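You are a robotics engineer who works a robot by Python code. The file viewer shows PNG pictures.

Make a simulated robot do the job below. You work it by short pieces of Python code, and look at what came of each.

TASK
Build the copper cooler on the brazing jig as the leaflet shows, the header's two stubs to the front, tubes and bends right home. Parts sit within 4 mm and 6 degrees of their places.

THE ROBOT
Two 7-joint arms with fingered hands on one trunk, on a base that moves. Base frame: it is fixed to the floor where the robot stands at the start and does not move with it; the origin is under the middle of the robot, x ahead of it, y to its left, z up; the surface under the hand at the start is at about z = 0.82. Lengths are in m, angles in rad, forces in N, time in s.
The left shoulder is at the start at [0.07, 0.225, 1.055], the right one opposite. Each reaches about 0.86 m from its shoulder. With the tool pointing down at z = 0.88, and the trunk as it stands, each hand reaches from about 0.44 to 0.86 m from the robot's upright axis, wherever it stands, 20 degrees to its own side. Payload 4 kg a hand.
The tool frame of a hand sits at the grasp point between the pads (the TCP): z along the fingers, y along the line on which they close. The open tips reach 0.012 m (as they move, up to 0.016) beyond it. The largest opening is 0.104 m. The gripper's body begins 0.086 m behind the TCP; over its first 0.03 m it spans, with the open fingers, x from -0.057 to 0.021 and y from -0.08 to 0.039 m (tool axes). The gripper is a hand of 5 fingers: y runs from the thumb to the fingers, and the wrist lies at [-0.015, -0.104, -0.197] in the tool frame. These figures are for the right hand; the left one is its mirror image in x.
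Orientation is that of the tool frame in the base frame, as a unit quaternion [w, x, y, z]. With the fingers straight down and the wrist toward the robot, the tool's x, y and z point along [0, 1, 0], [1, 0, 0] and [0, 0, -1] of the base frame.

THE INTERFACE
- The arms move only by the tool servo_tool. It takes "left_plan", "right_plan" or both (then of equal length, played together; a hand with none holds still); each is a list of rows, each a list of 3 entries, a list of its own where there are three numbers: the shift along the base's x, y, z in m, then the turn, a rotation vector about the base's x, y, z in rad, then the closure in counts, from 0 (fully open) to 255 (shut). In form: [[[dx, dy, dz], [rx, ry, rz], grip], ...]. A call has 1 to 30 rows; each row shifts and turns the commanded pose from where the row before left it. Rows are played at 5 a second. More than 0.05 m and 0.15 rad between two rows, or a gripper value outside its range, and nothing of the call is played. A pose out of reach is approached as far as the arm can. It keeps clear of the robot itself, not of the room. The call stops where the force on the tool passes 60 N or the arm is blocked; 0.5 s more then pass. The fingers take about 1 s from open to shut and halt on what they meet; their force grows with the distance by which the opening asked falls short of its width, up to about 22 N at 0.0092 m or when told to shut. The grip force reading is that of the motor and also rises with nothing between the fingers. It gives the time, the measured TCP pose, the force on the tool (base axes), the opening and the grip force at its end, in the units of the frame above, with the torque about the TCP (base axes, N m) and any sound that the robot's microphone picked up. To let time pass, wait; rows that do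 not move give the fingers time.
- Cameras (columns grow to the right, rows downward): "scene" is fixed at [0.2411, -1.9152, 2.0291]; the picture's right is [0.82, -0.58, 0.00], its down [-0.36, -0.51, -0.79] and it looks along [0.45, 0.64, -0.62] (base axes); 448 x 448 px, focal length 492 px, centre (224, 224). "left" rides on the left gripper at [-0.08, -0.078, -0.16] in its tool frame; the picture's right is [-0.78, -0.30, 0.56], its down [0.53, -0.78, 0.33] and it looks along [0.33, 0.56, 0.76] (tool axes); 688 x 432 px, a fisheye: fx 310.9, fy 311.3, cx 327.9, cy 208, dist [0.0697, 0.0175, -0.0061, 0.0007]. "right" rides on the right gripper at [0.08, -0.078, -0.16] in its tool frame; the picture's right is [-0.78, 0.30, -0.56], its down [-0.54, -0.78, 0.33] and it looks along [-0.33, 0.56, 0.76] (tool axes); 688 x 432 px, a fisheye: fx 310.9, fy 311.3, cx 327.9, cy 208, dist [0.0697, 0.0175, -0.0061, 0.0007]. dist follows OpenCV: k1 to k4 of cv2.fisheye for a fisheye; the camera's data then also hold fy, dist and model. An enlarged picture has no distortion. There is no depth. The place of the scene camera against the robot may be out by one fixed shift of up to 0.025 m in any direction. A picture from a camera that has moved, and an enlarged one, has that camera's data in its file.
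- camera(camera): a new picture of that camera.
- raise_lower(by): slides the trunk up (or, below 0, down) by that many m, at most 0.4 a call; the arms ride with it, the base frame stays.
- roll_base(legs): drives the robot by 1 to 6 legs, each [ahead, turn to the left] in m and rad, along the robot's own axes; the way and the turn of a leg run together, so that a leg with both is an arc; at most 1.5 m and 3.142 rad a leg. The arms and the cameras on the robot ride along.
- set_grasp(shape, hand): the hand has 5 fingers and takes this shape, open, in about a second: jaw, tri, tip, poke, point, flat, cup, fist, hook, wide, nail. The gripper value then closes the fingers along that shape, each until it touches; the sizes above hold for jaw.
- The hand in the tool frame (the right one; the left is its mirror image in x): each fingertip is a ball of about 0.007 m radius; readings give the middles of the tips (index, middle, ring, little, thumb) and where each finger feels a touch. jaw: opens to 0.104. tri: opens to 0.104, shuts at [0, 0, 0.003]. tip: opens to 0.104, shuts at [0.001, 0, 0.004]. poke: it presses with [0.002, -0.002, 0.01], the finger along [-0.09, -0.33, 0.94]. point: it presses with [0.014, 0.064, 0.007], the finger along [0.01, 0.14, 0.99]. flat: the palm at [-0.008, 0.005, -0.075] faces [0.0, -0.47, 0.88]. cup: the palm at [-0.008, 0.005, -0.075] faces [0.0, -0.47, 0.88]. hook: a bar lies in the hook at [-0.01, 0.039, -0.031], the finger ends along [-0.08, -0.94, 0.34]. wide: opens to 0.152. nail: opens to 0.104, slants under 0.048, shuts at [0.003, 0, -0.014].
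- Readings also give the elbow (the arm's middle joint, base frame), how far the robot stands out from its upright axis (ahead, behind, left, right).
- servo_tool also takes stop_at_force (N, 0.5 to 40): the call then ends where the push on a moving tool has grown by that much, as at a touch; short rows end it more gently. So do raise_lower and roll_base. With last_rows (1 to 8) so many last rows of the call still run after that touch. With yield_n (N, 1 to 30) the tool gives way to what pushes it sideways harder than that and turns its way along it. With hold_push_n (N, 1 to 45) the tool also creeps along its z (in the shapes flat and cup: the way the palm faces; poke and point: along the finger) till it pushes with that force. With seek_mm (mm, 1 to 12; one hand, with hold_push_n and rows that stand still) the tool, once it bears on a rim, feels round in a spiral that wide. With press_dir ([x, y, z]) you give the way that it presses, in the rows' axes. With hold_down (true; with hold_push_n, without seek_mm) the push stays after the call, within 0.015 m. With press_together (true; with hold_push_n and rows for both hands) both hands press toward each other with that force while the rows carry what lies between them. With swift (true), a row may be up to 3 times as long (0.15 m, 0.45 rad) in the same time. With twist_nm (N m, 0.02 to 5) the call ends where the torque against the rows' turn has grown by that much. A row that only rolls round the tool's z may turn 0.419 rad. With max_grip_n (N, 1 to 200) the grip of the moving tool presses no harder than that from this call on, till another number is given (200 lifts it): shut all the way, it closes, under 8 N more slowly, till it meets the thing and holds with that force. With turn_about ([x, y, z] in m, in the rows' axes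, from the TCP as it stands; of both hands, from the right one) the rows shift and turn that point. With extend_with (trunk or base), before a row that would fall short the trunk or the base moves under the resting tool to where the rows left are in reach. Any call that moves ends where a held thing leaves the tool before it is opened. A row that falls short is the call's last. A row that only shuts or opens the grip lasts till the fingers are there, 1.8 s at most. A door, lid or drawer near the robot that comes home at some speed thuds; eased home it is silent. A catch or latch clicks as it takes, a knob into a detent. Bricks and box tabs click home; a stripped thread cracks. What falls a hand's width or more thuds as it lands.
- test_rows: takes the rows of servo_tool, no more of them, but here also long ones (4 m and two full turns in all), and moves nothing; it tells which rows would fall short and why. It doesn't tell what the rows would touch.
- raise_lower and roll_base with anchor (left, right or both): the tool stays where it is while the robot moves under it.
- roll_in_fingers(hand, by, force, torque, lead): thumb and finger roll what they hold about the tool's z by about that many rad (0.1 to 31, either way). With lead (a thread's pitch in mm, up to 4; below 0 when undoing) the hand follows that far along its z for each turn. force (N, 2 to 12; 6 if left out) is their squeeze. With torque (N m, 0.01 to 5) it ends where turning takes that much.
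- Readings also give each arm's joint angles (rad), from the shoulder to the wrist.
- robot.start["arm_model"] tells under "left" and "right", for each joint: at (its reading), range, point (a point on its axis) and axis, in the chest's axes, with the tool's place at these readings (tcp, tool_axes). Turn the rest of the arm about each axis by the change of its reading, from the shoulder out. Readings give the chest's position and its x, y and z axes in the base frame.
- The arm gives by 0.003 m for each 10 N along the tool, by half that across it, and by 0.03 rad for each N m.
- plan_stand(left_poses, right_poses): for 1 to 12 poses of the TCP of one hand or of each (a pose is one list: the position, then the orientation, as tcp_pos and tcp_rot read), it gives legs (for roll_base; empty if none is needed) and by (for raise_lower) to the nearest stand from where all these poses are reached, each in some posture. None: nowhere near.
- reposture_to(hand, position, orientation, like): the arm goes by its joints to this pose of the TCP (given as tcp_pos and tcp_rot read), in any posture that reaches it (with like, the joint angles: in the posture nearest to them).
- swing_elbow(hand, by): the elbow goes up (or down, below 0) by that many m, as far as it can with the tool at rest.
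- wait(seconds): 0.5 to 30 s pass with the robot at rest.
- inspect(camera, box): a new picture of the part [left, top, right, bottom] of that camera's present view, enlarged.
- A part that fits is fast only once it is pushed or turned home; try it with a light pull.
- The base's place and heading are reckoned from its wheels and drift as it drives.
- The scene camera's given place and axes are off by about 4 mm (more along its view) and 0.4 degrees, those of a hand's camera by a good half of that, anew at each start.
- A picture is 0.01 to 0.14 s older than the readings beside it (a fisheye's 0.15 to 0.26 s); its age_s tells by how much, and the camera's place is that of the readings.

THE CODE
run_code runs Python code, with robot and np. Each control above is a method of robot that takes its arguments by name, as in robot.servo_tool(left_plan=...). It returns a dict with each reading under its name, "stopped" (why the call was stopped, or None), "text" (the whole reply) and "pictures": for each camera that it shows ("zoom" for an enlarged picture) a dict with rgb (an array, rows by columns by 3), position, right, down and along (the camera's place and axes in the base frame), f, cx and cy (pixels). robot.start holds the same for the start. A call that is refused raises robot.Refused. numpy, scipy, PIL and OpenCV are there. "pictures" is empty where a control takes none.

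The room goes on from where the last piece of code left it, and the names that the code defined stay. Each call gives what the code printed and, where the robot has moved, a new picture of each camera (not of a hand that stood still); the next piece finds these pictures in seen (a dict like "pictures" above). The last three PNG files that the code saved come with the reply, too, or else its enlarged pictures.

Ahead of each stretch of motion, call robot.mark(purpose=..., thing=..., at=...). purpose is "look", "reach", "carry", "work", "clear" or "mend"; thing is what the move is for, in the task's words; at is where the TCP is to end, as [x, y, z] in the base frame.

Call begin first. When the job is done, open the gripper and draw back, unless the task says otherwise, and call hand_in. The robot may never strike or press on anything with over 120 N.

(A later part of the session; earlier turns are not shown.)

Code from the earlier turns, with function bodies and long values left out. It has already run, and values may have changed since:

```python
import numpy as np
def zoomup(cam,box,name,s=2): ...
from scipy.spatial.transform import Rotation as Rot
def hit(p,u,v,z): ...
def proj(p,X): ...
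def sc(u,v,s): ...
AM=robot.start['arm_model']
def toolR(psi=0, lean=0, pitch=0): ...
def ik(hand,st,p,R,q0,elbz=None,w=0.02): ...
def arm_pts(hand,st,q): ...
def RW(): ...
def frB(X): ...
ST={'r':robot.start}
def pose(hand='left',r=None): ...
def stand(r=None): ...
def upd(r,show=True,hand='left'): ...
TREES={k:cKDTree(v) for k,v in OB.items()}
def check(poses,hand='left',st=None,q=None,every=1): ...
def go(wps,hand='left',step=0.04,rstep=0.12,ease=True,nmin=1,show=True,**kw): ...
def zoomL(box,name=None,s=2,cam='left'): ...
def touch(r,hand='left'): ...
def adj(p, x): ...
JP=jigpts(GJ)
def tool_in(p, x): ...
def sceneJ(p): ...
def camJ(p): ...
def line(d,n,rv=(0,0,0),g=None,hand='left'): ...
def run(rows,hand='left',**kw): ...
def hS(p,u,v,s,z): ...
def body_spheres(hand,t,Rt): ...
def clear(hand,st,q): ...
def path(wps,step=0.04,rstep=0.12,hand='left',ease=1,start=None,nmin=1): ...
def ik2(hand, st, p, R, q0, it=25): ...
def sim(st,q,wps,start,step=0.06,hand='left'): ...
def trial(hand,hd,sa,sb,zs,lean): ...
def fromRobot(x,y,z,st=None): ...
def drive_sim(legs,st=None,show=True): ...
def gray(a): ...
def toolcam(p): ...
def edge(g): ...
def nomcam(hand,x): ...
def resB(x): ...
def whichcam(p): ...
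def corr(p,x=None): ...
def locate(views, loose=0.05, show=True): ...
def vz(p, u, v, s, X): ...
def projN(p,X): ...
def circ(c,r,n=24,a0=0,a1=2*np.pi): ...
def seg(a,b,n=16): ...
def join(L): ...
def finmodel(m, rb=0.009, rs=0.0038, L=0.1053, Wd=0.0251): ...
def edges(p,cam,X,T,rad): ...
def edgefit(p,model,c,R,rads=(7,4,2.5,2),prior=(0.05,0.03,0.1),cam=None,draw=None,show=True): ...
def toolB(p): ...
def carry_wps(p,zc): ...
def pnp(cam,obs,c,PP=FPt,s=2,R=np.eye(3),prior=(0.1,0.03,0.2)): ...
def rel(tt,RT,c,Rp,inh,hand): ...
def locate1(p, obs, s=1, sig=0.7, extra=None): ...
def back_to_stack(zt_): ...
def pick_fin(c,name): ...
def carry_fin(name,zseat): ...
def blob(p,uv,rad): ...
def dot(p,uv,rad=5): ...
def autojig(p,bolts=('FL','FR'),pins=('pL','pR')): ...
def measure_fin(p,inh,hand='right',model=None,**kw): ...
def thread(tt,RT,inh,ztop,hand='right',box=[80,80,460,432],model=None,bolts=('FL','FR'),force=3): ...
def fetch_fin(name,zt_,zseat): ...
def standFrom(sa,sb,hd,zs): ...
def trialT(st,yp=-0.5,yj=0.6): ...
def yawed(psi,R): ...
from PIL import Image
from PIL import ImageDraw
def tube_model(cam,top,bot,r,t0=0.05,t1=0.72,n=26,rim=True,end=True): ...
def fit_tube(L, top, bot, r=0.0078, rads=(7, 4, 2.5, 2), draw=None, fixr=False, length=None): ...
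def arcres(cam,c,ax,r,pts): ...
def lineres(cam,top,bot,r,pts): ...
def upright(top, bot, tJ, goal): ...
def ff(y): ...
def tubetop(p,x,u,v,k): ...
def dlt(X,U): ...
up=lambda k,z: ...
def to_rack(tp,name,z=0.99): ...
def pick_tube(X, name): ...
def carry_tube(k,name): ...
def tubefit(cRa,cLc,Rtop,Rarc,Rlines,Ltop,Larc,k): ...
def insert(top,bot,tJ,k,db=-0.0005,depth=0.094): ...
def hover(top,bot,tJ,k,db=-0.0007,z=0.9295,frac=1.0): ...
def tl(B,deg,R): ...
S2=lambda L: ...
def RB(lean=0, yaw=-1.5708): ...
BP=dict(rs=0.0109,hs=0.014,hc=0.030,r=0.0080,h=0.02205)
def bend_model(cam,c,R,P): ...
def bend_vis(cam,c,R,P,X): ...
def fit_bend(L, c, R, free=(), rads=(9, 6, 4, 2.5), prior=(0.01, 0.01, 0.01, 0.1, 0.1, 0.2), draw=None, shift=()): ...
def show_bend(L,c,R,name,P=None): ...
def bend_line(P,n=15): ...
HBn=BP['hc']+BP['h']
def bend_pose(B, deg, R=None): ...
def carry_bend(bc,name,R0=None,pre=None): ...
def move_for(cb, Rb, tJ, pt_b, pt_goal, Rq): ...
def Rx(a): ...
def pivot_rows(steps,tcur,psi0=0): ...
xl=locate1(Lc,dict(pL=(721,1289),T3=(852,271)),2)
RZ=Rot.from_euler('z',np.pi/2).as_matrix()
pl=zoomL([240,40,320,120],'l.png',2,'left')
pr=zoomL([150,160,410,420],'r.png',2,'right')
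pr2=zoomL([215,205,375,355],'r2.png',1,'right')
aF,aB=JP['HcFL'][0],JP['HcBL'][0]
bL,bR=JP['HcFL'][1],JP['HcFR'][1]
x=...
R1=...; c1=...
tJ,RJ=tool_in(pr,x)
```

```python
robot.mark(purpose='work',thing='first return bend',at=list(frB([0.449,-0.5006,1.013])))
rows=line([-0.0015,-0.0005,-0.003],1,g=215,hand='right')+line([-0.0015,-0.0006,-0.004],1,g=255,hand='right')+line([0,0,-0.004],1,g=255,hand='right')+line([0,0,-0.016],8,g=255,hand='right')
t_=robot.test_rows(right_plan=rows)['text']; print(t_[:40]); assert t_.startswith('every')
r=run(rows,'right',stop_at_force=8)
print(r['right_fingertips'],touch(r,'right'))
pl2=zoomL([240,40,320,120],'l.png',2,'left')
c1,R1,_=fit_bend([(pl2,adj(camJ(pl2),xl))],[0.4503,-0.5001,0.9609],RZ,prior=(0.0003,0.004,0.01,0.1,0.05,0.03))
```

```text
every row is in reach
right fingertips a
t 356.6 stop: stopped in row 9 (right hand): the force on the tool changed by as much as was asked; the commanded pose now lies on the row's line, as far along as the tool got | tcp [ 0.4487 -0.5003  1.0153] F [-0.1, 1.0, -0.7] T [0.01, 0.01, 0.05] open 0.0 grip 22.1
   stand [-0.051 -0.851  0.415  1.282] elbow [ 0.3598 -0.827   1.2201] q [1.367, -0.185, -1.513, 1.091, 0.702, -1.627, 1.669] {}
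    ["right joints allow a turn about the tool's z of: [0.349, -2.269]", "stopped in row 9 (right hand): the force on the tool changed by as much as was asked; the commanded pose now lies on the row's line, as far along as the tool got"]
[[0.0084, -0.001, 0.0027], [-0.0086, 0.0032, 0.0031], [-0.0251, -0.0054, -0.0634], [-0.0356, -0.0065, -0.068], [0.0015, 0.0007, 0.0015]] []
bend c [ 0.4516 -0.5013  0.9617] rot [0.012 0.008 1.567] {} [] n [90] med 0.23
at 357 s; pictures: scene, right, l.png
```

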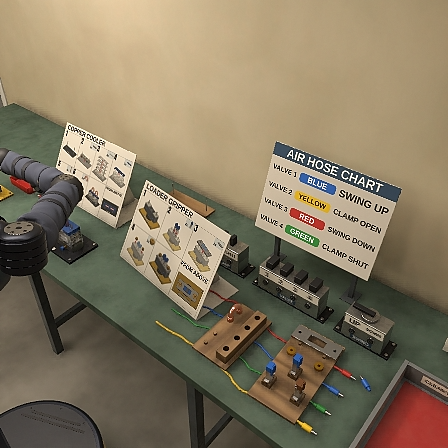

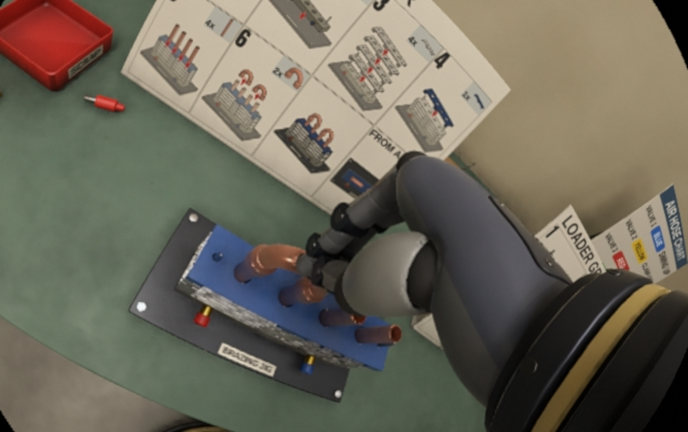

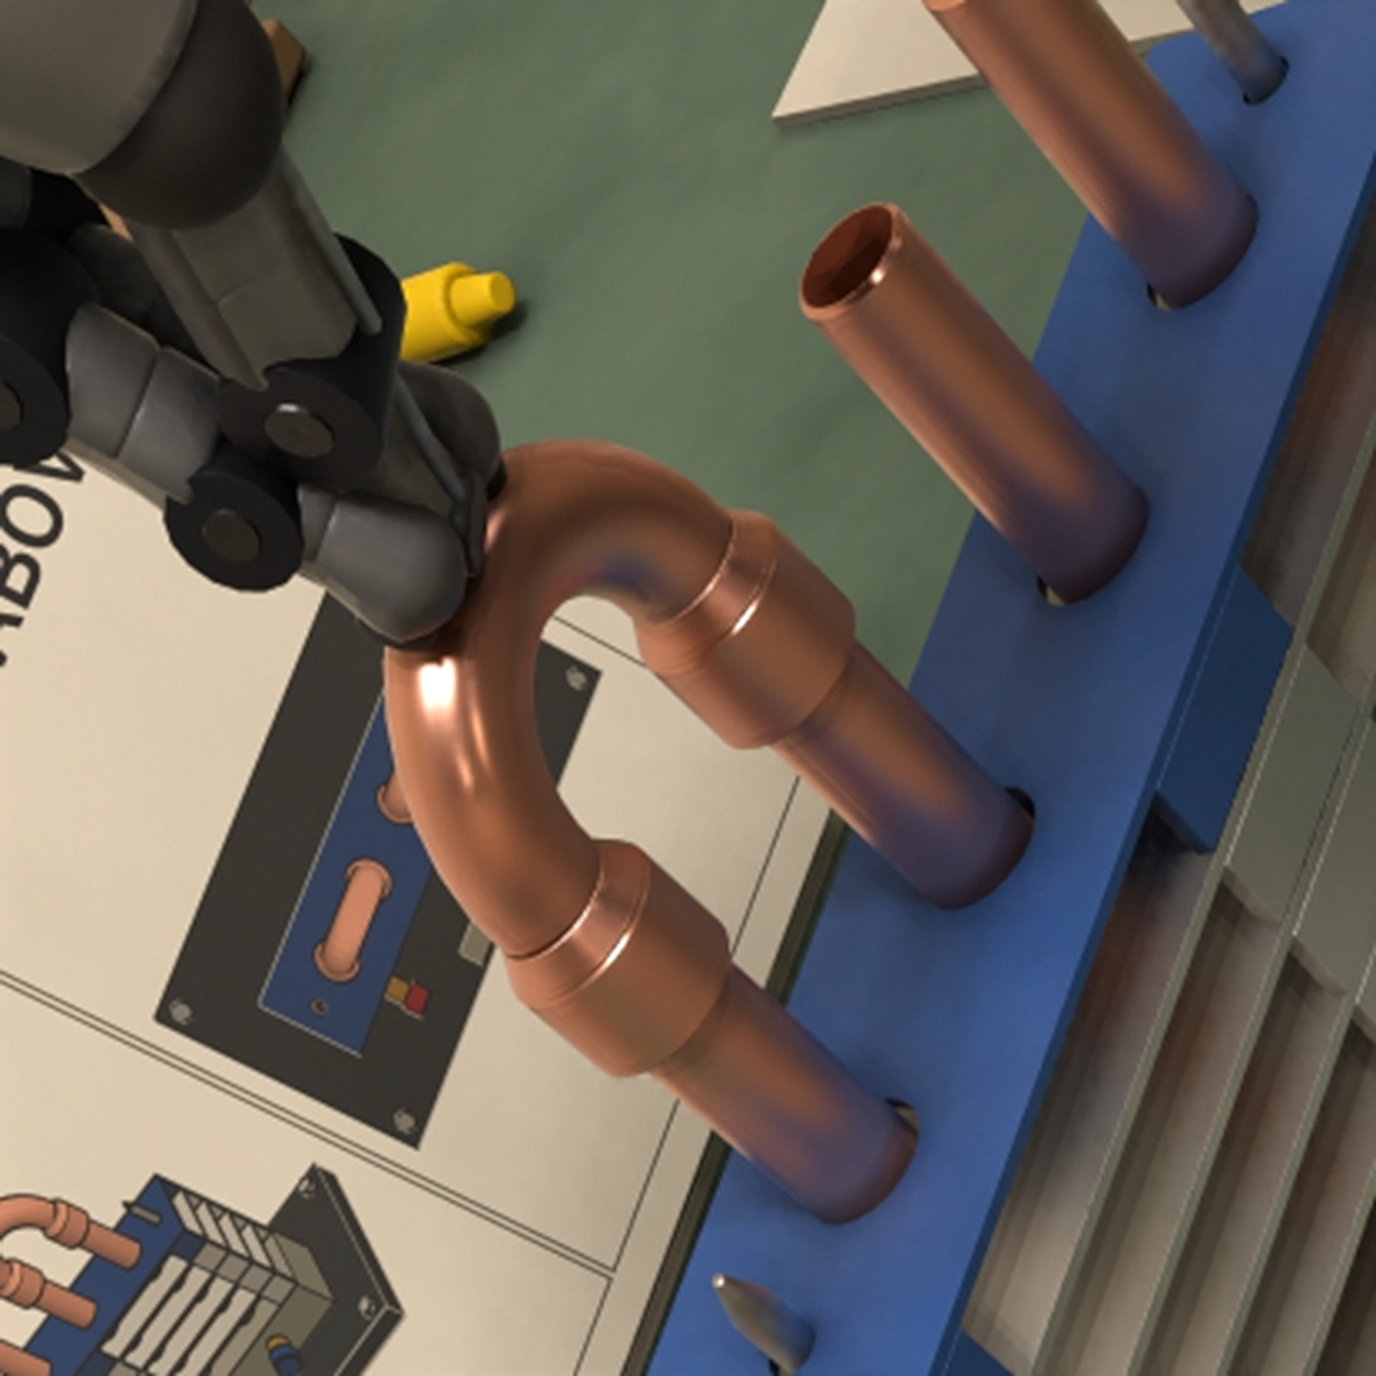

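```python
def RB2(lean,side,yaw=-1.5708):  # side>0 tips the wrist toward -b
    return Rx(side)@RB(lean,yaw)
q0=np.array(ST['r']['right_joint angles'])
for lean,side in [(0,0),(0.2,0),(0.35,0),(0,0.15),(0,0.26),(0.15,0.15),(0.2,0.2),(0.1,0.2),(0.15,0.26),(0,0.35)]:
    wps=[([0.45,-0.52,1.05],toolR(0),150),([0.50,-1.0,1.05],toolR(-0.3),150),([0.47,-1.25,1.0],RB2(lean,side,-1.1),150),([0.54,-1.29,0.925],RB2(lean,side),150),([0.554,-1.285,0.873],RB2(lean,side),150)]
    rows,poses=path(wps,hand='right',step=0.04,rstep=0.11,ease=2)
    q=q0.copy(); m={}
    for p_,R_ in poses:
        q,e=ik('right',stand(),p_,R_,q)
        for k,v in clear('right',stand(),q).items(): m[k]=min(m.get(k,9),v)
    print(lean,side,'e%.4f'%e,np.round(q,2),{k:v for k,v in m.items() if v<0.06},{k:v for k,v in clear('right',stand(),q).items() if v<0.06})
ps=zoomup('scene',[170,270,300,400],'s.png',2)
```

```text
0 0 e0.0000 [ 1.06  1.36 -1.64  1.44  0.97 -1.38  2.3 ] {'loader': -0.023} {'loader': -0.014}
0.2 0 e0.0000 [ 1.09  1.44 -1.74  1.58  0.82 -1.26  2.55] {'loader': -0.017} {'loader': -0.017}
0.35 0 e0.0000 [ 1.15  1.47 -1.86  1.67  0.67 -1.19  2.77] {'loader': 0.009} {'loader': 0.009}
0 0.15 e0.0000 [ 1.09  1.41 -1.65  1.41  1.11 -1.26  2.19] {'loader': -0.014} {'loader': -0.012}
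0 0.26 e0.0000 [ 1.1   1.44 -1.66  1.38  1.23 -1.18  2.09] {'loader': 0.001} {'loader': 0.001}
0.15 0.15 e0.0000 [ 1.11  1.48 -1.73  1.53  1.   -1.15  2.39] {'loader': -0.014} {'loader': -0.014}
0.2 0.2 e0.0000 [ 1.14  1.51 -1.76  1.55  1.   -1.07  2.42] {'loader': -0.001} {'loader': -0.001}
0.1 0.2 e0.0000 [ 1.11  1.47 -1.7   1.48  1.09 -1.14  2.28] {'loader': -0.007} {'loader': -0.007}
0.15 0.26 e0.0000 [ 1.13  1.51 -1.74  1.5   1.12 -1.06  2.29] {'loader': 0.005} {'loader': 0.005}
0 0.35 e0.0000 [ 1.11  1.46 -1.67  1.34  1.34 -1.12  2.  ] {'loader': 0.016} {'loader': 0.016}
at 357 s; pictures: s.png
```

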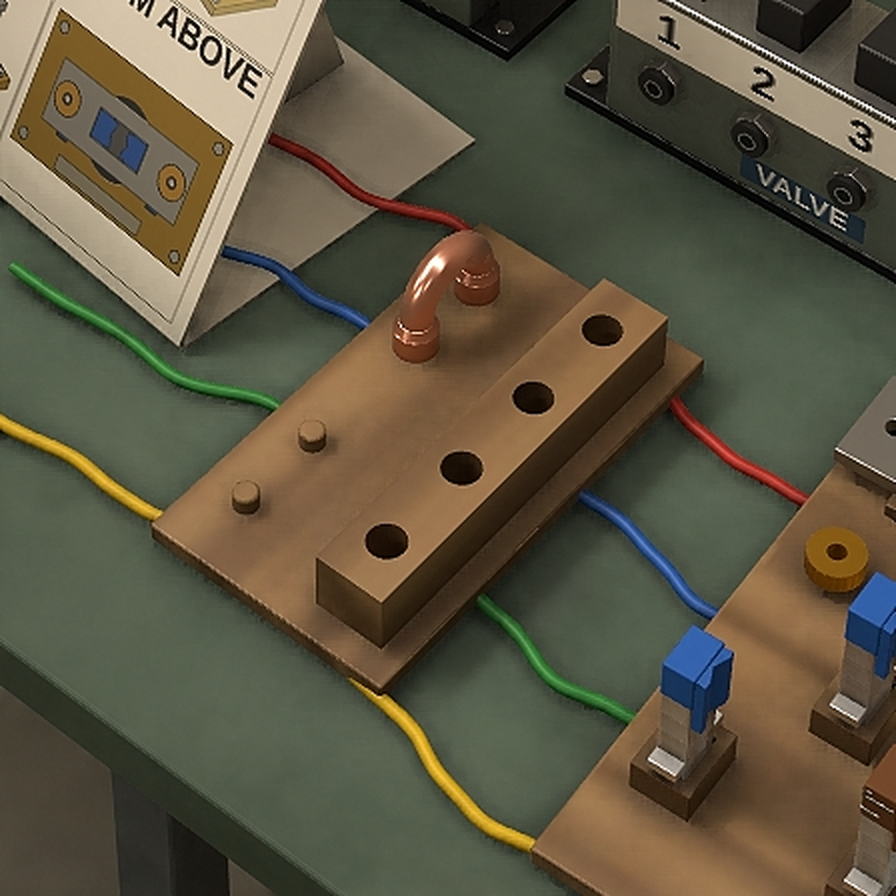

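```python
for k,T in TREES.items(): print(k,T.data.min(0),T.data.max(0))
def worst(hand,st,q,key='loader'):
    P,t,Rt=arm_pts(hand,st,q)
    sp=[(P[1]+(P[3]-P[1])*s,0.058) for s in np.linspace(0,1,12)]+[(P[3]+(P[5]-P[3])*s,0.044) for s in np.linspace(0,1,20)]+body_spheres(hand,t,Rt)
    X=np.array([s[0] for s in sp]); r=np.array([s[1] for s in sp]); d,i=TREES[key].query(X); d=d-r; o=np.argsort(d)[:3]
    return [(int(j),np.round(X[j],3),r[j],round(d[j],3),np.round(TREES[key].data[i[j]],3)) for j in o]
for lean,side,yaw in [(0,0,-1.5708),(0.35,0,-1.5708),(0,0.35,-1.5708),(0.3,0.25,-1.5708)]:
    q=np.array([1.1,1.44,-1.7,1.45,1.0,-1.2,2.3]); q,e=ik('right',stand(),[0.554,-1.285,0.873],RB2(lean,side,yaw),q)
    print(lean,side,np.round(q,2)); [print('  ',w) for w in worst('right',stand(),q)]
print(AM['right']['range'])
```

```text
cooler [ 0.622 -0.648  0.82 ] [ 0.81  -0.222  1.088]
loader [ 0.485 -1.225  0.82 ] [ 0.677 -0.779  1.088]
chart [ 0.828 -1.592  0.82 ] [ 0.925 -1.165  1.268]
valves [ 0.735 -1.715  0.82 ] [ 0.8   -1.25   0.945]
wall [ 1.02 -2.    0.82] [1.02 0.3  1.5 ]
grip [ 0.37 -0.08  0.82] [0.5  0.1  0.95]
plates [ 0.765 -2.1    0.82 ] [ 0.885 -1.865  0.93 ]
0 0 [ 1.12  1.36 -1.7   1.44  0.98 -1.37  2.3 ]
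   (33, array([ 0.599, -1.195,  1.048]), np.float64(0.025), np.float64(-0.014), array([ 0.606, -1.2  ,  1.04 ]))
   (35, array([ 0.539, -1.225,  1.011]), np.float64(0.045), np.float64(-0.002), array([ 0.577, -1.218,  0.992]))
   (32, array([ 0.634, -1.207,  1.038]), np.float64(0.027), np.float64(-0.0), array([ 0.613, -1.201,  1.054]))
0.35 0 [ 1.04  1.48 -1.75  1.67  0.67 -1.2   2.76]
   (32, array([ 0.573, -1.207,  1.055]), np.float64(0.027), np.float64(0.009), array([ 0.604, -1.211,  1.04 ]))
   (36, array([ 0.504, -1.265,  0.961]), np.float64(0.04), np.float64(0.032), array([ 0.551, -1.214,  0.944]))
   (35, array([ 0.493, -1.225,  0.997]), np.float64(0.045), np.float64(0.033), array([ 0.563, -1.216,  0.964]))
0 0.35 [ 1.11  1.46 -1.67  1.34  1.34 -1.12  2.  ]
   (33, array([ 0.599, -1.26 ,  1.068]), np.float64(0.025), np.float64(0.016), array([ 0.614, -1.223,  1.061]))
   (32, array([ 0.634, -1.268,  1.055]), np.float64(0.027), np.float64(0.022), array([ 0.618, -1.223,  1.067]))
   (35, array([ 0.539, -1.276,  1.023]), np.float64(0.045), np.float64(0.03), array([ 0.585, -1.219,  1.006]))
0.3 0.25 [ 1.05  1.56 -1.71  1.6   0.95 -0.96  2.53]
   (32, array([ 0.582, -1.254,  1.068]), np.float64(0.027), np.float64(0.018), array([ 0.611, -1.222,  1.054]))
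   (33, array([ 0.545, -1.242,  1.07 ]), np.float64(0.025), np.float64(0.044), array([ 0.603, -1.221,  1.04 ]))
   (35, array([ 0.499, -1.258,  1.011]), np.float64(0.045), np.float64(0.044), array([ 0.57 , -1.217,  0.978]))
[[-1.15192, 2.96706], [-0.40143, 2.56563], [-2.56563, 2.56563], [0.03491, 2.51327], [-2.86234, 2.86234], [-2.00713, 2.00713], [-3.00197, 3.00197]]
at 357 s; pictures: none, as the robot has not moved
```

```python
def Rg(yaw,lean,side): return Rx(side)@Rot.from_euler('y',-lean).as_matrix()@toolR(yaw)
def trial(yaw,lean,side):
    R=Rg(yaw,lean,side); f=lambda s:Rg(yaw*s,lean*s,side*s)
    wps=[([0.45,-0.52,1.05],toolR(0),150),([0.46,-1.0,1.05],f(0.3),150),([0.45,-1.27,1.0],f(0.75),150),([0.54,-1.295,0.925],R,150),([0.554,-1.285,0.873],R,150)]
    rows,poses=path(wps,hand='right',step=0.04,rstep=0.11,ease=2)
    q=q0.copy(); m={}; em=0
    for p_,R_ in poses:
        q,e=ik('right',stand(),p_,R_,q); em=max(e,em)
        for k,v in clear('right',stand(),q).items(): m[k]=min(m.get(k,9),v)
    P,_,_=arm_pts('right',stand(),q)
    print(yaw,lean,side,len(rows),'e%.4f'%em,np.round(q,2),'elb',np.round(P[3],2),{k:v for k,v in m.items() if v<0.06},{k:v for k,v in clear('right',stand(),q).items() if v<0.06})
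    return rows
for a in [(1.5708,0,0),(1.5708,0.1,0),(1.5708,0.2,0),(1.5708,0.1,-0.1),(1.5708,0.15,0.1),(-1.5708,0,0.35),(-1.5708,0.1,0.35)]:
    rows=trial(*a)
    # merge rows in pairs for the test
    mg=[]
    for i in range(0,len(rows),2):
        A=rows[i:i+2]; rv=Rot.identity()
        for r_ in A: rv=Rot.from_rotvec(r_[1])*rv
        mg.append([list(map(float,np.sum([r_[0] for r_ in A],0))),list(map(float,rv.as_rotvec())),A[-1][2]])
    print('     ',robot.test_rows(right_plan=mg)['text'][:300].replace('\n',' | '))
```

```text
1.5708 0 0 27 e0.0001 [ 1.11  1.23 -1.98  0.55  2.86 -1.37 -2.22] elb [ 0.33 -1.26  1.22] {'loader': 0.019} {'loader': 0.019}
      every row is in reach | right fingertips at the last pose, as now bent (base frame): [[0.863, -1.102, 0.87], [0.878, -1.094, 0.87], [0.896, -1.097, 0.936], [0.908, -1.093, 0.941], [0.869, -1.098, 0.872]]
1.5708 0.1 0 27 e0.0001 [ 1.14  1.33 -1.97  0.73  2.86 -1.23 -2.28] elb [ 0.31 -1.28  1.24] {'loader': 0.018} {'loader': 0.018}
      every row is in reach | right fingertips at the last pose, as now bent (base frame): [[0.863, -1.102, 0.868], [0.878, -1.094, 0.87], [0.89, -1.099, 0.938], [0.901, -1.095, 0.944], [0.869, -1.098, 0.871]]
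1.5708 0.2 0 27 e0.0001 [ 1.09  1.41 -1.88  0.86  2.86 -1.11 -2.34] elb [ 0.29 -1.3   1.24] {'loader': 0.017} {'loader': 0.017}
      every row is in reach | right fingertips at the last pose, as now bent (base frame): [[0.863, -1.102, 0.868], [0.878, -1.094, 0.871], [0.883, -1.1, 0.939], [0.894, -1.097, 0.947], [0.869, -1.098, 0.871]]
1.5708 0.1 -0.1 27 e0.0001 [ 1.29  1.37 -2.09  0.87  2.73 -1.1  -2.18] elb [ 0.3  -1.29  1.25] {'loader': 0.01} {'loader': 0.01}
      every row is in reach | right fingertips at the last pose, as now bent (base frame): [[0.863, -1.103, 0.869], [0.878, -1.094, 0.87], [0.888, -1.092, 0.938], [0.899, -1.089, 0.944], [0.869, -1.098, 0.871]]
1.5708 0.15 0.1 27 e0.0001 [ 0.85  1.31 -1.6   0.64  2.86 -1.33 -2.34] elb [ 0.3  -1.28  1.21] {'loader': 0.025} {'loader': 0.025}
      every row is in reach | right fingertips at the last pose, as now bent (base frame): [[0.863, -1.102, 0.868], [0.878, -1.094, 0.871], [0.889, -1.106, 0.938], [0.899, -1.103, 0.945], [0.869, -1.098, 0.871]]
-1.5708 0 0.35 27 e0.0000 [ 1.04  1.46 -1.59  1.34  1.33 -1.13  2.  ] elb [ 0.28 -1.31  1.25] {'loader': 0.016} {'loader': 0.016}
      every row is in reach | right fingertips at the last pose, as now bent (base frame): [[0.879, -1.093, 0.87], [0.863, -1.101, 0.869], [0.851, -1.121, 0.934], [0.84, -1.126, 0.938], [0.873, -1.098, 0.871]]
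-1.5708 0.1 0.35 27 e0.0000 [ 1.06  1.51 -1.64  1.43  1.27 -1.03  2.13] elb [ 0.27 -1.31  1.26] {'loader': 0.021} {'loader': 0.021}
      every row is in reach | right fingertips at the last pose, as now bent (base frame): [[0.879, -1.093, 0.871], [0.863, -1.101, 0.868], [0.845, -1.121, 0.931], [0.833, -1.126, 0.935], [0.873, -1.098, 0.871]]
at 357 s; pictures: scene
```

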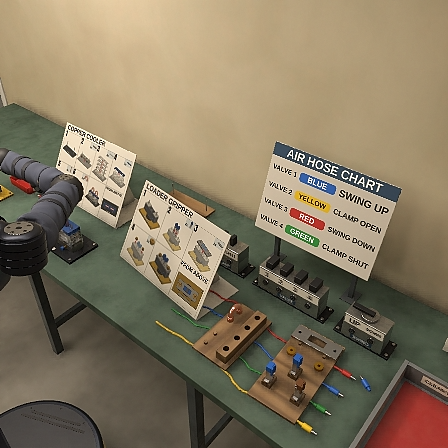

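```python
LEAN,SIDE=0.40,0.10
RG=Rg(-1.5708,LEAN,SIDE)
def gpt(c,Rb,Rt,depth):
    # TCP for a pinch on the arc where the tool's z meets it square; depth: TCP above the centre line along the tool
    u=Rb.T@(-Rt[:,2]); u[1]=0; u/=np.linalg.norm(u)
    return np.array(c)+Rb@(np.array([0,0,HBn-BP['h']])+BP['h']*u)-Rt[:,2]*depth
gp=gpt([0.554,-1.285,0.8334],np.eye(3),RG,0.001); print(gp)
hov=gp-RG[:,2]*0.045
f=lambda s:Rg(-1.5708*s,LEAN*s,SIDE*s)
wps=[([0.449,-0.505,1.04],toolR(0),220),([0.48,-0.76,1.05],toolR(0.05),160),([0.485,-1.0,1.04],f(0.22),160),([0.46,-1.22,0.995],f(0.72),160),([0.50,-1.288,0.95],f(0.97),160),(hov,RG,160)]
rows,poses=path(wps,hand='right',step=0.042,rstep=0.125,ease=2)
q=check(poses,'right',every=2); check([(gp,RG)],'right',q=q); print(worst('right',stand(),ik('right',stand(),gp,RG,q)[0]))
print(len(rows),robot.test_rows(right_plan=rows[:30])['text'][:60])
# the same grip at the jig
RJg=RZ@RG
for deg in (0,10,-10):
    Rq=Rot.from_euler('y',np.radians(deg)).as_matrix(); tp=gpt([0.45,-0.589,0.965],Rq@RZ,Rq@RJg,0.001)
    rw,ps_=path([([0.45,-0.52,1.04],toolR(0),255),(tp+[0,0,0.03],Rq@RJg,255),(tp,Rq@RJg,255)],hand='right')
    print(deg,robot.test_rows(right_plan=rw)['text'][:30]); check(ps_,'right',every=100)
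```

```text
[ 0.545  -1.2851  0.8722]
0 [ 0.449 -0.502  1.031] e0.000 elb [ 0.36 -0.83  1.23] [ 1.4 -0.2 -1.5  1.1  0.7 -1.7  1.7] {}
2 [ 0.453 -0.534  1.044] e0.000 elb [ 0.38 -0.86  1.23] [ 1.4 -0.1 -1.5  1.3  0.7 -1.7  1.7] {}
4 [ 0.464 -0.613  1.048] e0.000 elb [ 0.42 -0.94  1.23] [ 1.4  0.2 -1.5  1.6  0.8 -1.8  1.7] {}
6 [ 0.476 -0.709  1.05 ] e0.000 elb [ 0.43 -1.03  1.22] [ 1.4  0.5 -1.5  1.9  0.8 -1.8  1.7] {}
8 [ 0.481 -0.793  1.05 ] e0.000 elb [ 0.42 -1.12  1.23] [ 1.3  0.7 -1.4  2.1  0.8 -1.7  1.7] {}
10 [ 0.483 -0.874  1.047] e0.000 elb [ 0.39 -1.19  1.23] [ 1.3  1.  -1.4  2.3  0.7 -1.7  1.7] {}
12 [ 0.485 -0.953  1.043] e0.000 elb [ 0.34 -1.26  1.25] [ 1.3  1.2 -1.4  2.4  0.7 -1.7  1.8] {}
14 [ 0.484 -1.025  1.038] e0.000 elb [ 0.29 -1.3   1.26] [ 1.2  1.4 -1.4  2.4  0.7 -1.6  1.9] {}
16 [ 0.477 -1.094  1.028] e0.000 elb [ 0.23 -1.33  1.29] [ 1.2  1.6 -1.5  2.4  0.6 -1.5  2. ] {}
18 [ 0.466 -1.158  1.014] e0.000 elb [ 0.19 -1.35  1.31] [ 1.1  1.8 -1.5  2.4  0.6 -1.4  2.2] {}
20 [ 0.46  -1.213  0.998] e0.000 elb [ 0.17 -1.35  1.32] [ 1.1  1.9 -1.6  2.3  0.5 -1.3  2.4] {}
22 [ 0.472 -1.262  0.978] e0.000 elb [ 0.17 -1.35  1.31] [ 1.1  1.9 -1.7  2.2  0.6 -1.3  2.6] {}
24 [ 0.503 -1.288  0.946] e0.000 elb [ 0.19 -1.35  1.3 ] [ 1.1  1.8 -1.7  2.   0.7 -1.2  2.7] {}
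26 [ 0.527 -1.289  0.913] e0.000 elb [ 0.23 -1.34  1.28] [ 1.1  1.7 -1.8  1.8  0.7 -1.1  2.7] {}
0 [ 0.545 -1.285  0.872] e0.000 elb [ 0.26 -1.32  1.26] [ 1.1  1.5 -1.8  1.7  0.7 -1.1  2.8] {'loader': 0.027}
[(32, array([ 0.554, -1.226,  1.062]), np.float64(0.027), np.float64(0.027), array([ 0.603, -1.221,  1.04 ])), (36, array([ 0.49 , -1.274,  0.959]), np.float64(0.04), np.float64(0.046), array([ 0.548, -1.214,  0.937])), (35, array([ 0.477, -1.237,  0.999]), np.float64(0.045), np.float64(0.049), array([ 0.559, -1.215,  0.957]))]
27 every row is in reach
right fingertips at the last pose, as 
0 every row is in reach
right fi
0 [ 0.45  -0.511  1.032] e0.000 elb [ 0.37 -0.84  1.23] [ 1.4 -0.2 -1.5  1.1  0.7 -1.7  1.7] {}
6 [ 0.45  -0.598  1.004] e0.000 elb [ 0.41 -0.99  1.17] [ 1.2  0.3 -1.4  1.8  0.6 -1.5  1.9] {}
10 every row is in reach
right fi
0 [ 0.449 -0.511  1.031] e0.000 elb [ 0.37 -0.84  1.23] [ 1.4 -0.2 -1.5  1.1  0.7 -1.7  1.7] {}
7 [ 0.457 -0.598  1.003] e0.000 elb [ 0.41 -1.    1.16] [ 1.2  0.3 -1.3  1.7  0.8 -1.4  1.8] {}
-10 every row is in reach
right fi
0 [ 0.45  -0.511  1.032] e0.000 elb [ 0.37 -0.84  1.23] [ 1.4 -0.2 -1.5  1.1  0.7 -1.7  1.7] {}
6 [ 0.443 -0.598  1.003] e0.000 elb [ 0.41 -0.99  1.17] [ 1.2  0.3 -1.5  1.8  0.4 -1.5  2.1] {}
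at 357 s; pictures: scene
```

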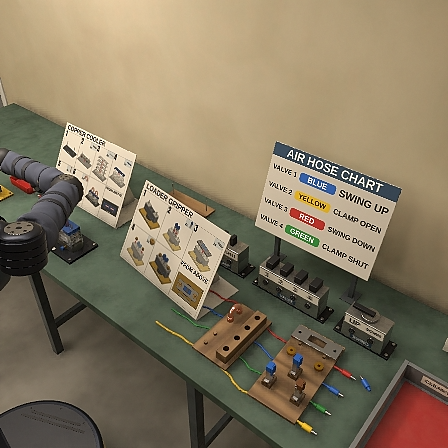

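```python
robot.mark(purpose='reach',thing='second return bend',at=list(frB(gp)))
r=go(wps,'right',step=0.042,rstep=0.125,ease=2)
upd(robot.wait(seconds=0.5),False)
pr=zoomL([215,205,375,355],'r.png',2,'right')
ps=zoomup('scene',[195,280,265,350],'s.png',2)
```

```text
t 362.6 stop: None | tcp [ 0.527  -1.2896  0.9121] F [-0.1, -0.1, -0.2] T [-0.01, -0.04, 0.03] open 0.0378 grip 0.1
   stand [-0.051 -0.851  0.413  1.284] elbow [ 0.2216 -1.3352  1.2823] q [1.218, 1.667, -1.859, 1.834, 0.693, -1.134, 2.723] {'loader': 0.061}
    ["right joints allow a turn about the tool's z of: [0.873, -1.571]"]
   err [-0.4345 -0.3425 -1.3334] mm [0.0075 0.0084 0.0045]
at 363 s; pictures: scene, right, r.png, s.png
```

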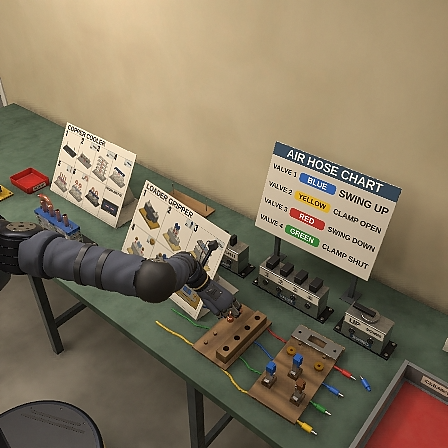

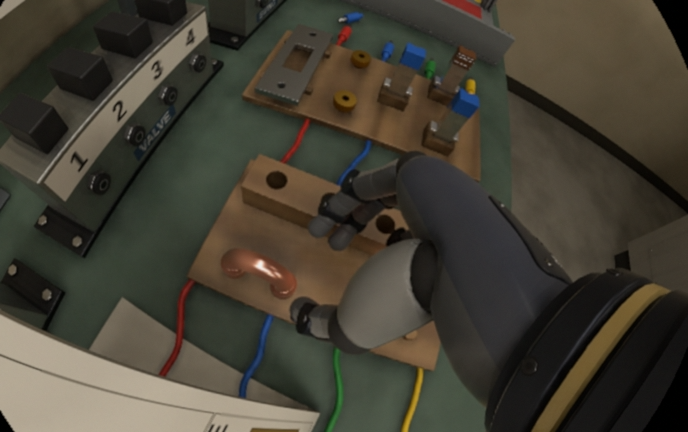

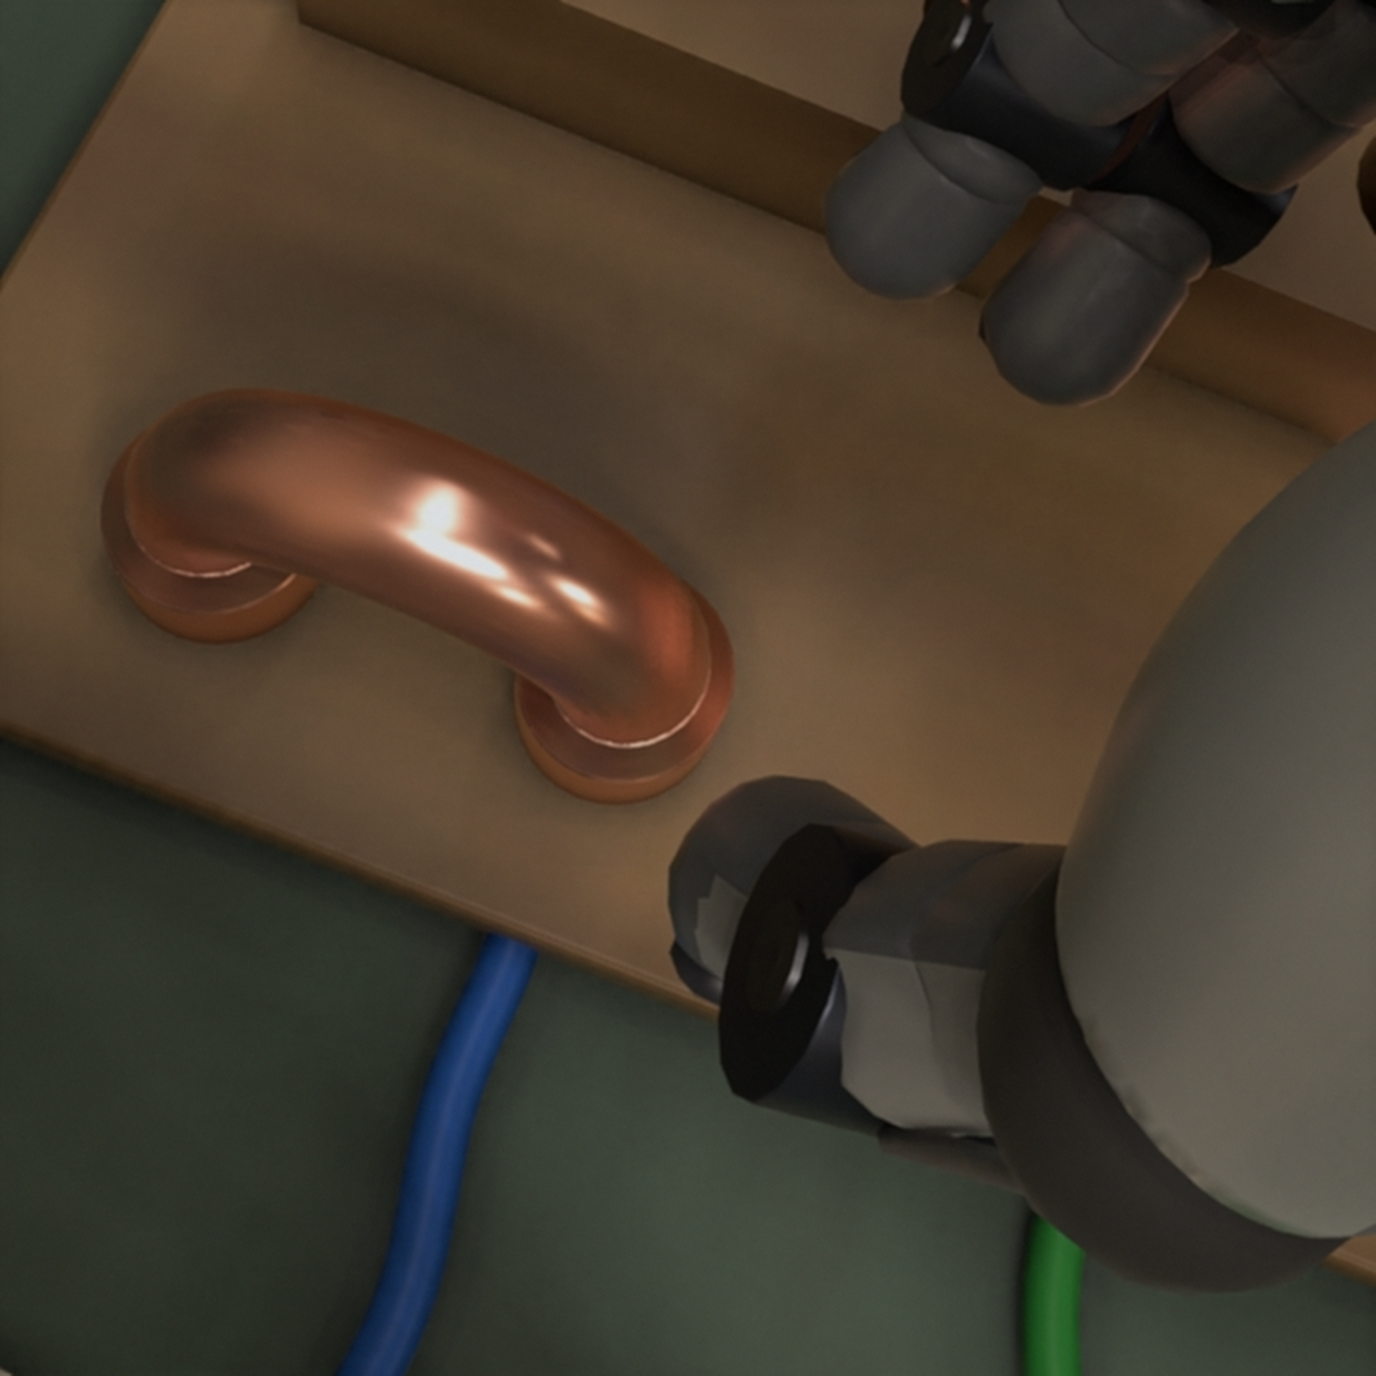

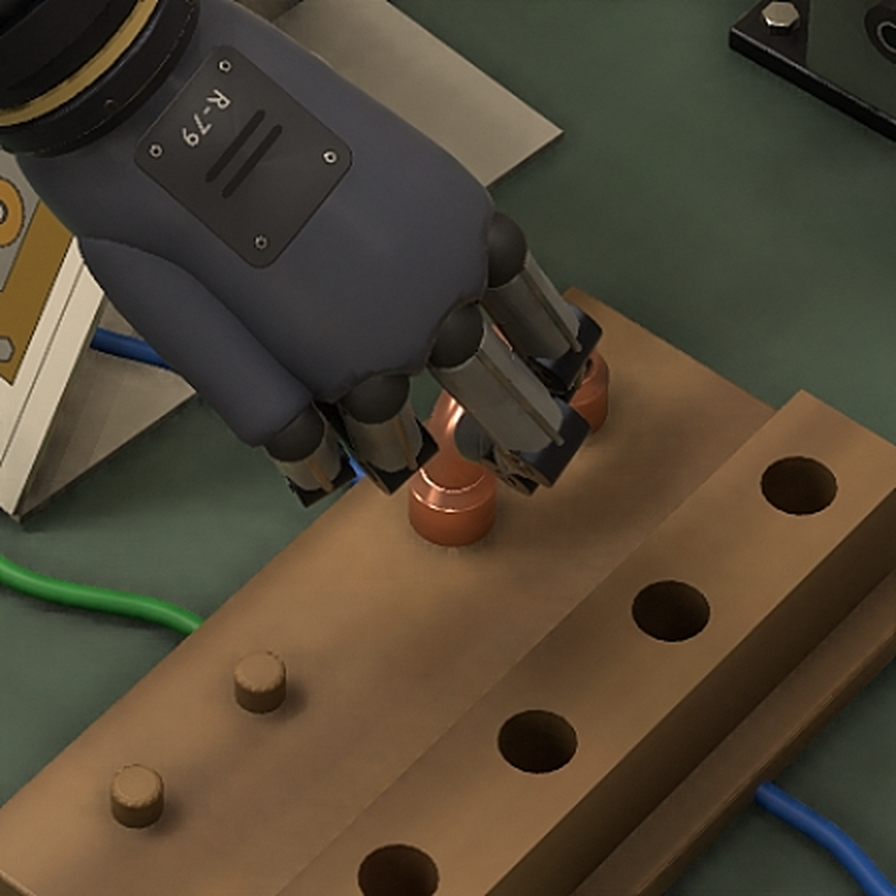

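```python
pr3=zoomL([205,215,315,325],'r.png',1,'right')
cm=camJ(pr3)
u1=hit(cm,*sc(0,0,1),0.85)
c0=(hit(camJ(pr),*sc(208,520,2),0.8465)+hit(camJ(pr),*sc(625,680,2),0.8465))/2; print(c0)
c0[2]=0.8334
cB,RBd,_=fit_bend([(pr3,cm)],c0,np.eye(3),prior=(0.01,0.01,0.001,0.01,0.01,0.1),draw='fit.png')
cB2,RBd2,_=fit_bend([(pr3,cm)],cB,RBd,prior=(0.01,0.01,0.02,0.01,0.01,0.1))
cs=camJ(ps)
for (u,v),(u2,v2) in [((137,787),(137,807)),((260,673),(260,693))]:
    b_=hit(cs,*sc(u2,v2,2),0.8334); zs=np.arange(0.83,0.86,0.0002); d=[np.linalg.norm(projN(cs,np.array([[b_[0],b_[1],z]]))[0]-sc(u,v,2)) for z in zs]; print(b_,zs[np.argmin(d)])
```

```text
[ 0.5676 -1.284   0.8465]
bend c [ 0.5679 -1.2854  0.8321] rot [ 0.003 -0.002 -0.006] {} [] n [89] med 0.39
bend c [ 0.5679 -1.2854  0.832 ] rot [ 0.003 -0.002 -0.006] {} [] n [89] med 0.35
[-1.0115 -0.7137  0.8334] 0.8421999999999986
[-1.0016 -0.7617  0.8334] 0.8419999999999986
at 363 s; pictures: r.png, fit.png
```

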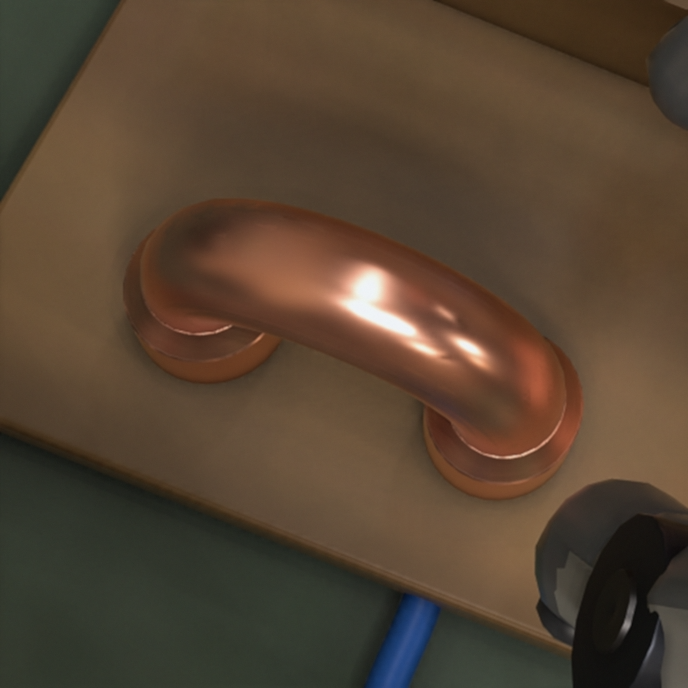

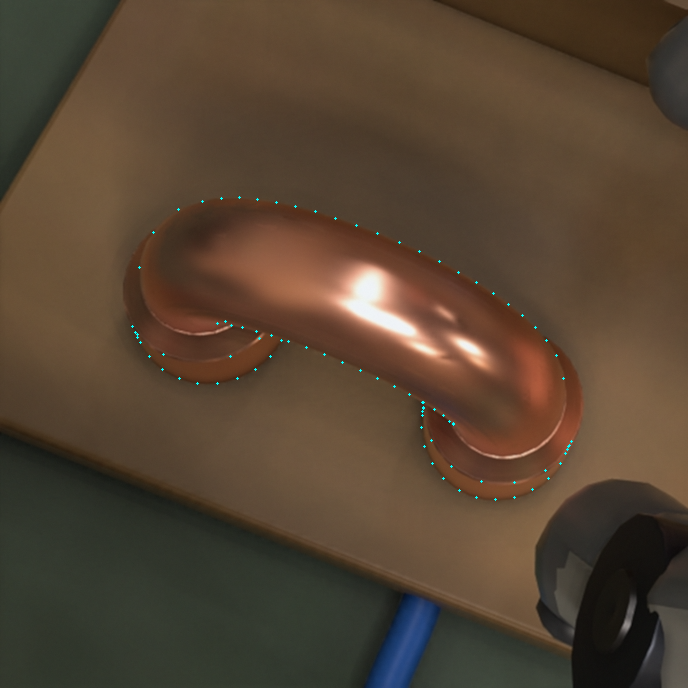

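```python
cB[2]=0.8327; RBd=Rot.from_euler('z',-0.006).as_matrix()
for LEAN,SIDE in [(0.4,0.1),(0.4,0.15),(0.44,0.12),(0.42,0.18)]:
    RG=RBd@Rg(-1.5708,LEAN,SIDE); gp=gpt(cB,RBd,RG,0.001)
    q,_=ik('right',stand(),gp,RG,ST['r']['right_joint angles']); print(LEAN,SIDE,gp,np.round(q,2),worst('right',stand(),q)[0])
pz=zoomL([0,250,400,432],'r.png',1,'right')
# the leaflet's right edge as the hand camera sees it
D=TREES['loader'].data; E_=D[(D[:,1]<D[:,1].min()+0.012)]
im=Image.fromarray(seen['right']['rgb']).resize((1376,864)); d=ImageDraw.Draw(im)
cmf=camJ({**seen['right'],'tool':pr3['tool'],'q':pr3['q'],'base':pr3['base']})
for X_ in E_:
    u,v=proj(cmf,X_)*2; d.ellipse([u-2,v-2,u+2,v+2],fill=(255,0,0))
im.save('r.png')
```

```text
0.4 0.1 [ 0.5589 -1.2854  0.8715] [ 1.19  1.5  -1.91  1.65  0.7  -1.07  2.8 ] (32, array([ 0.569, -1.226,  1.061]), np.float64(0.027), np.float64(0.014), array([ 0.603, -1.221,  1.04 ]))
0.4 0.15 [ 0.5589 -1.2855  0.8715] [ 1.19  1.52 -1.91  1.65  0.73 -1.01  2.77] (32, array([ 0.569, -1.236,  1.064]), np.float64(0.027), np.float64(0.017), array([ 0.607, -1.222,  1.047]))
0.44 0.12 [ 0.558  -1.2854  0.8711] [ 1.18  1.52 -1.92  1.67  0.66 -1.03  2.86] (32, array([ 0.56 , -1.23 ,  1.062]), np.float64(0.027), np.float64(0.022), array([ 0.603, -1.221,  1.04 ]))
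0.42 0.18 [ 0.5584 -1.2855  0.8713] [ 1.19  1.54 -1.91  1.65  0.73 -0.97  2.79] (32, array([ 0.564, -1.242,  1.066]), np.float64(0.027), np.float64(0.023), array([ 0.607, -1.222,  1.047]))
at 363 s; pictures: r.png
```

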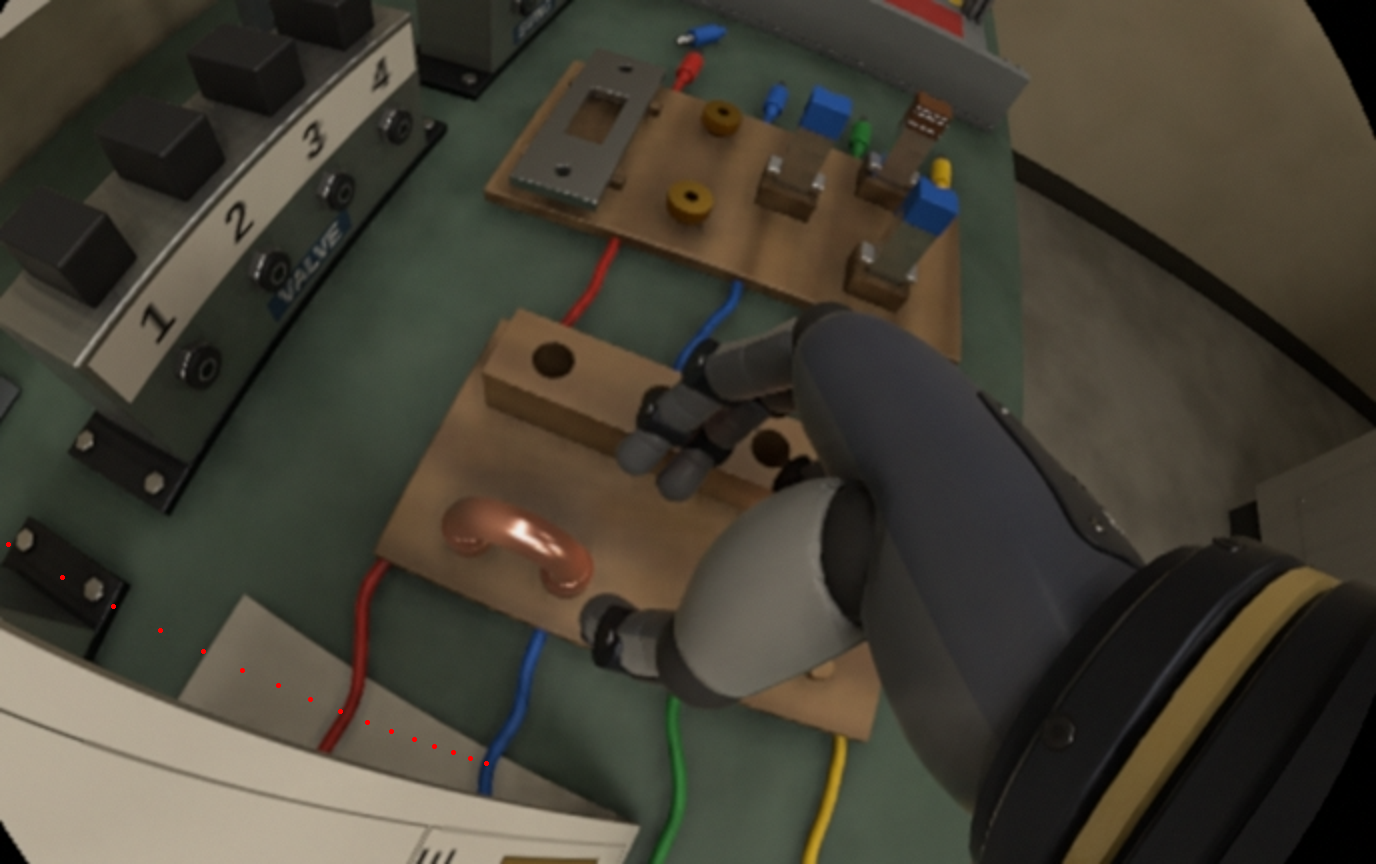

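```python
LEAN,SIDE=0.41,0.10
RG=RBd@Rg(-1.5708,LEAN,SIDE); gp=gpt(cB,RBd,RG,0.001)
robot.mark(purpose='reach',thing='second return bend',at=list(frB(gp)))
wps=[(gp-RG[:,2]*0.022,RG,170),(gp,RG,185)]
rows,poses=path(wps,hand='right',step=0.014,rstep=0.1,ease=1)
t_=robot.test_rows(right_plan=rows)['text']; assert t_.startswith('every'),t_
r=go(wps,'right',step=0.014,rstep=0.1,ease=1)
upd(robot.wait(seconds=0.5),False)
pr=zoomL([235,200,375,340],'r.png',2,'right')
ps=zoomup('scene',[205,280,265,340],'s.png',2)
cB1,RB1,_=fit_bend([(pr,camJ(pr))],cB,RBd,prior=(0.01,0.01,0.003,0.01,0.01,0.1),draw='fit.png')
tB,RtB=toolB(pr); print(RtB.T@(gpt(cB1,RB1,RtB,0)-tB), r['right_fingertips'])
```

```text
t 364.5 stop: None | tcp [ 0.5566 -1.2859  0.8731] F [0.4, 0.4, 0.3] T [0.02, -0.01, 0.01] open 0.0277 grip 0.0
   stand [-0.051 -0.851  0.413  1.284] elbow [ 0.2633 -1.3143  1.2637] q [1.162, 1.511, -1.89, 1.66, 0.682, -1.061, 2.81] {'loader': 0.017}
    ["right joints allow a turn about the tool's z of: [0.873, -1.396]"]
   err [-2.0718 -0.525   1.6987] mm [-0.0004  0.0023 -0.0031]
bend c [ 0.5663 -1.2847  0.8332] rot [-0.009  0.031  0.001] {} [] n [73] med 0.69
[ 0.0005 -0.0014  0.0025] [[0.0091, 0.0211, 0.0035], [-0.0091, 0.021, 0.0044], [-0.0252, -0.0068, -0.0547], [-0.0363, -0.0079, -0.0622], [0.0001, -0.0214, 0.0023]]
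at 365 s; pictures: scene, right, r.png, s.png, fit.png
```

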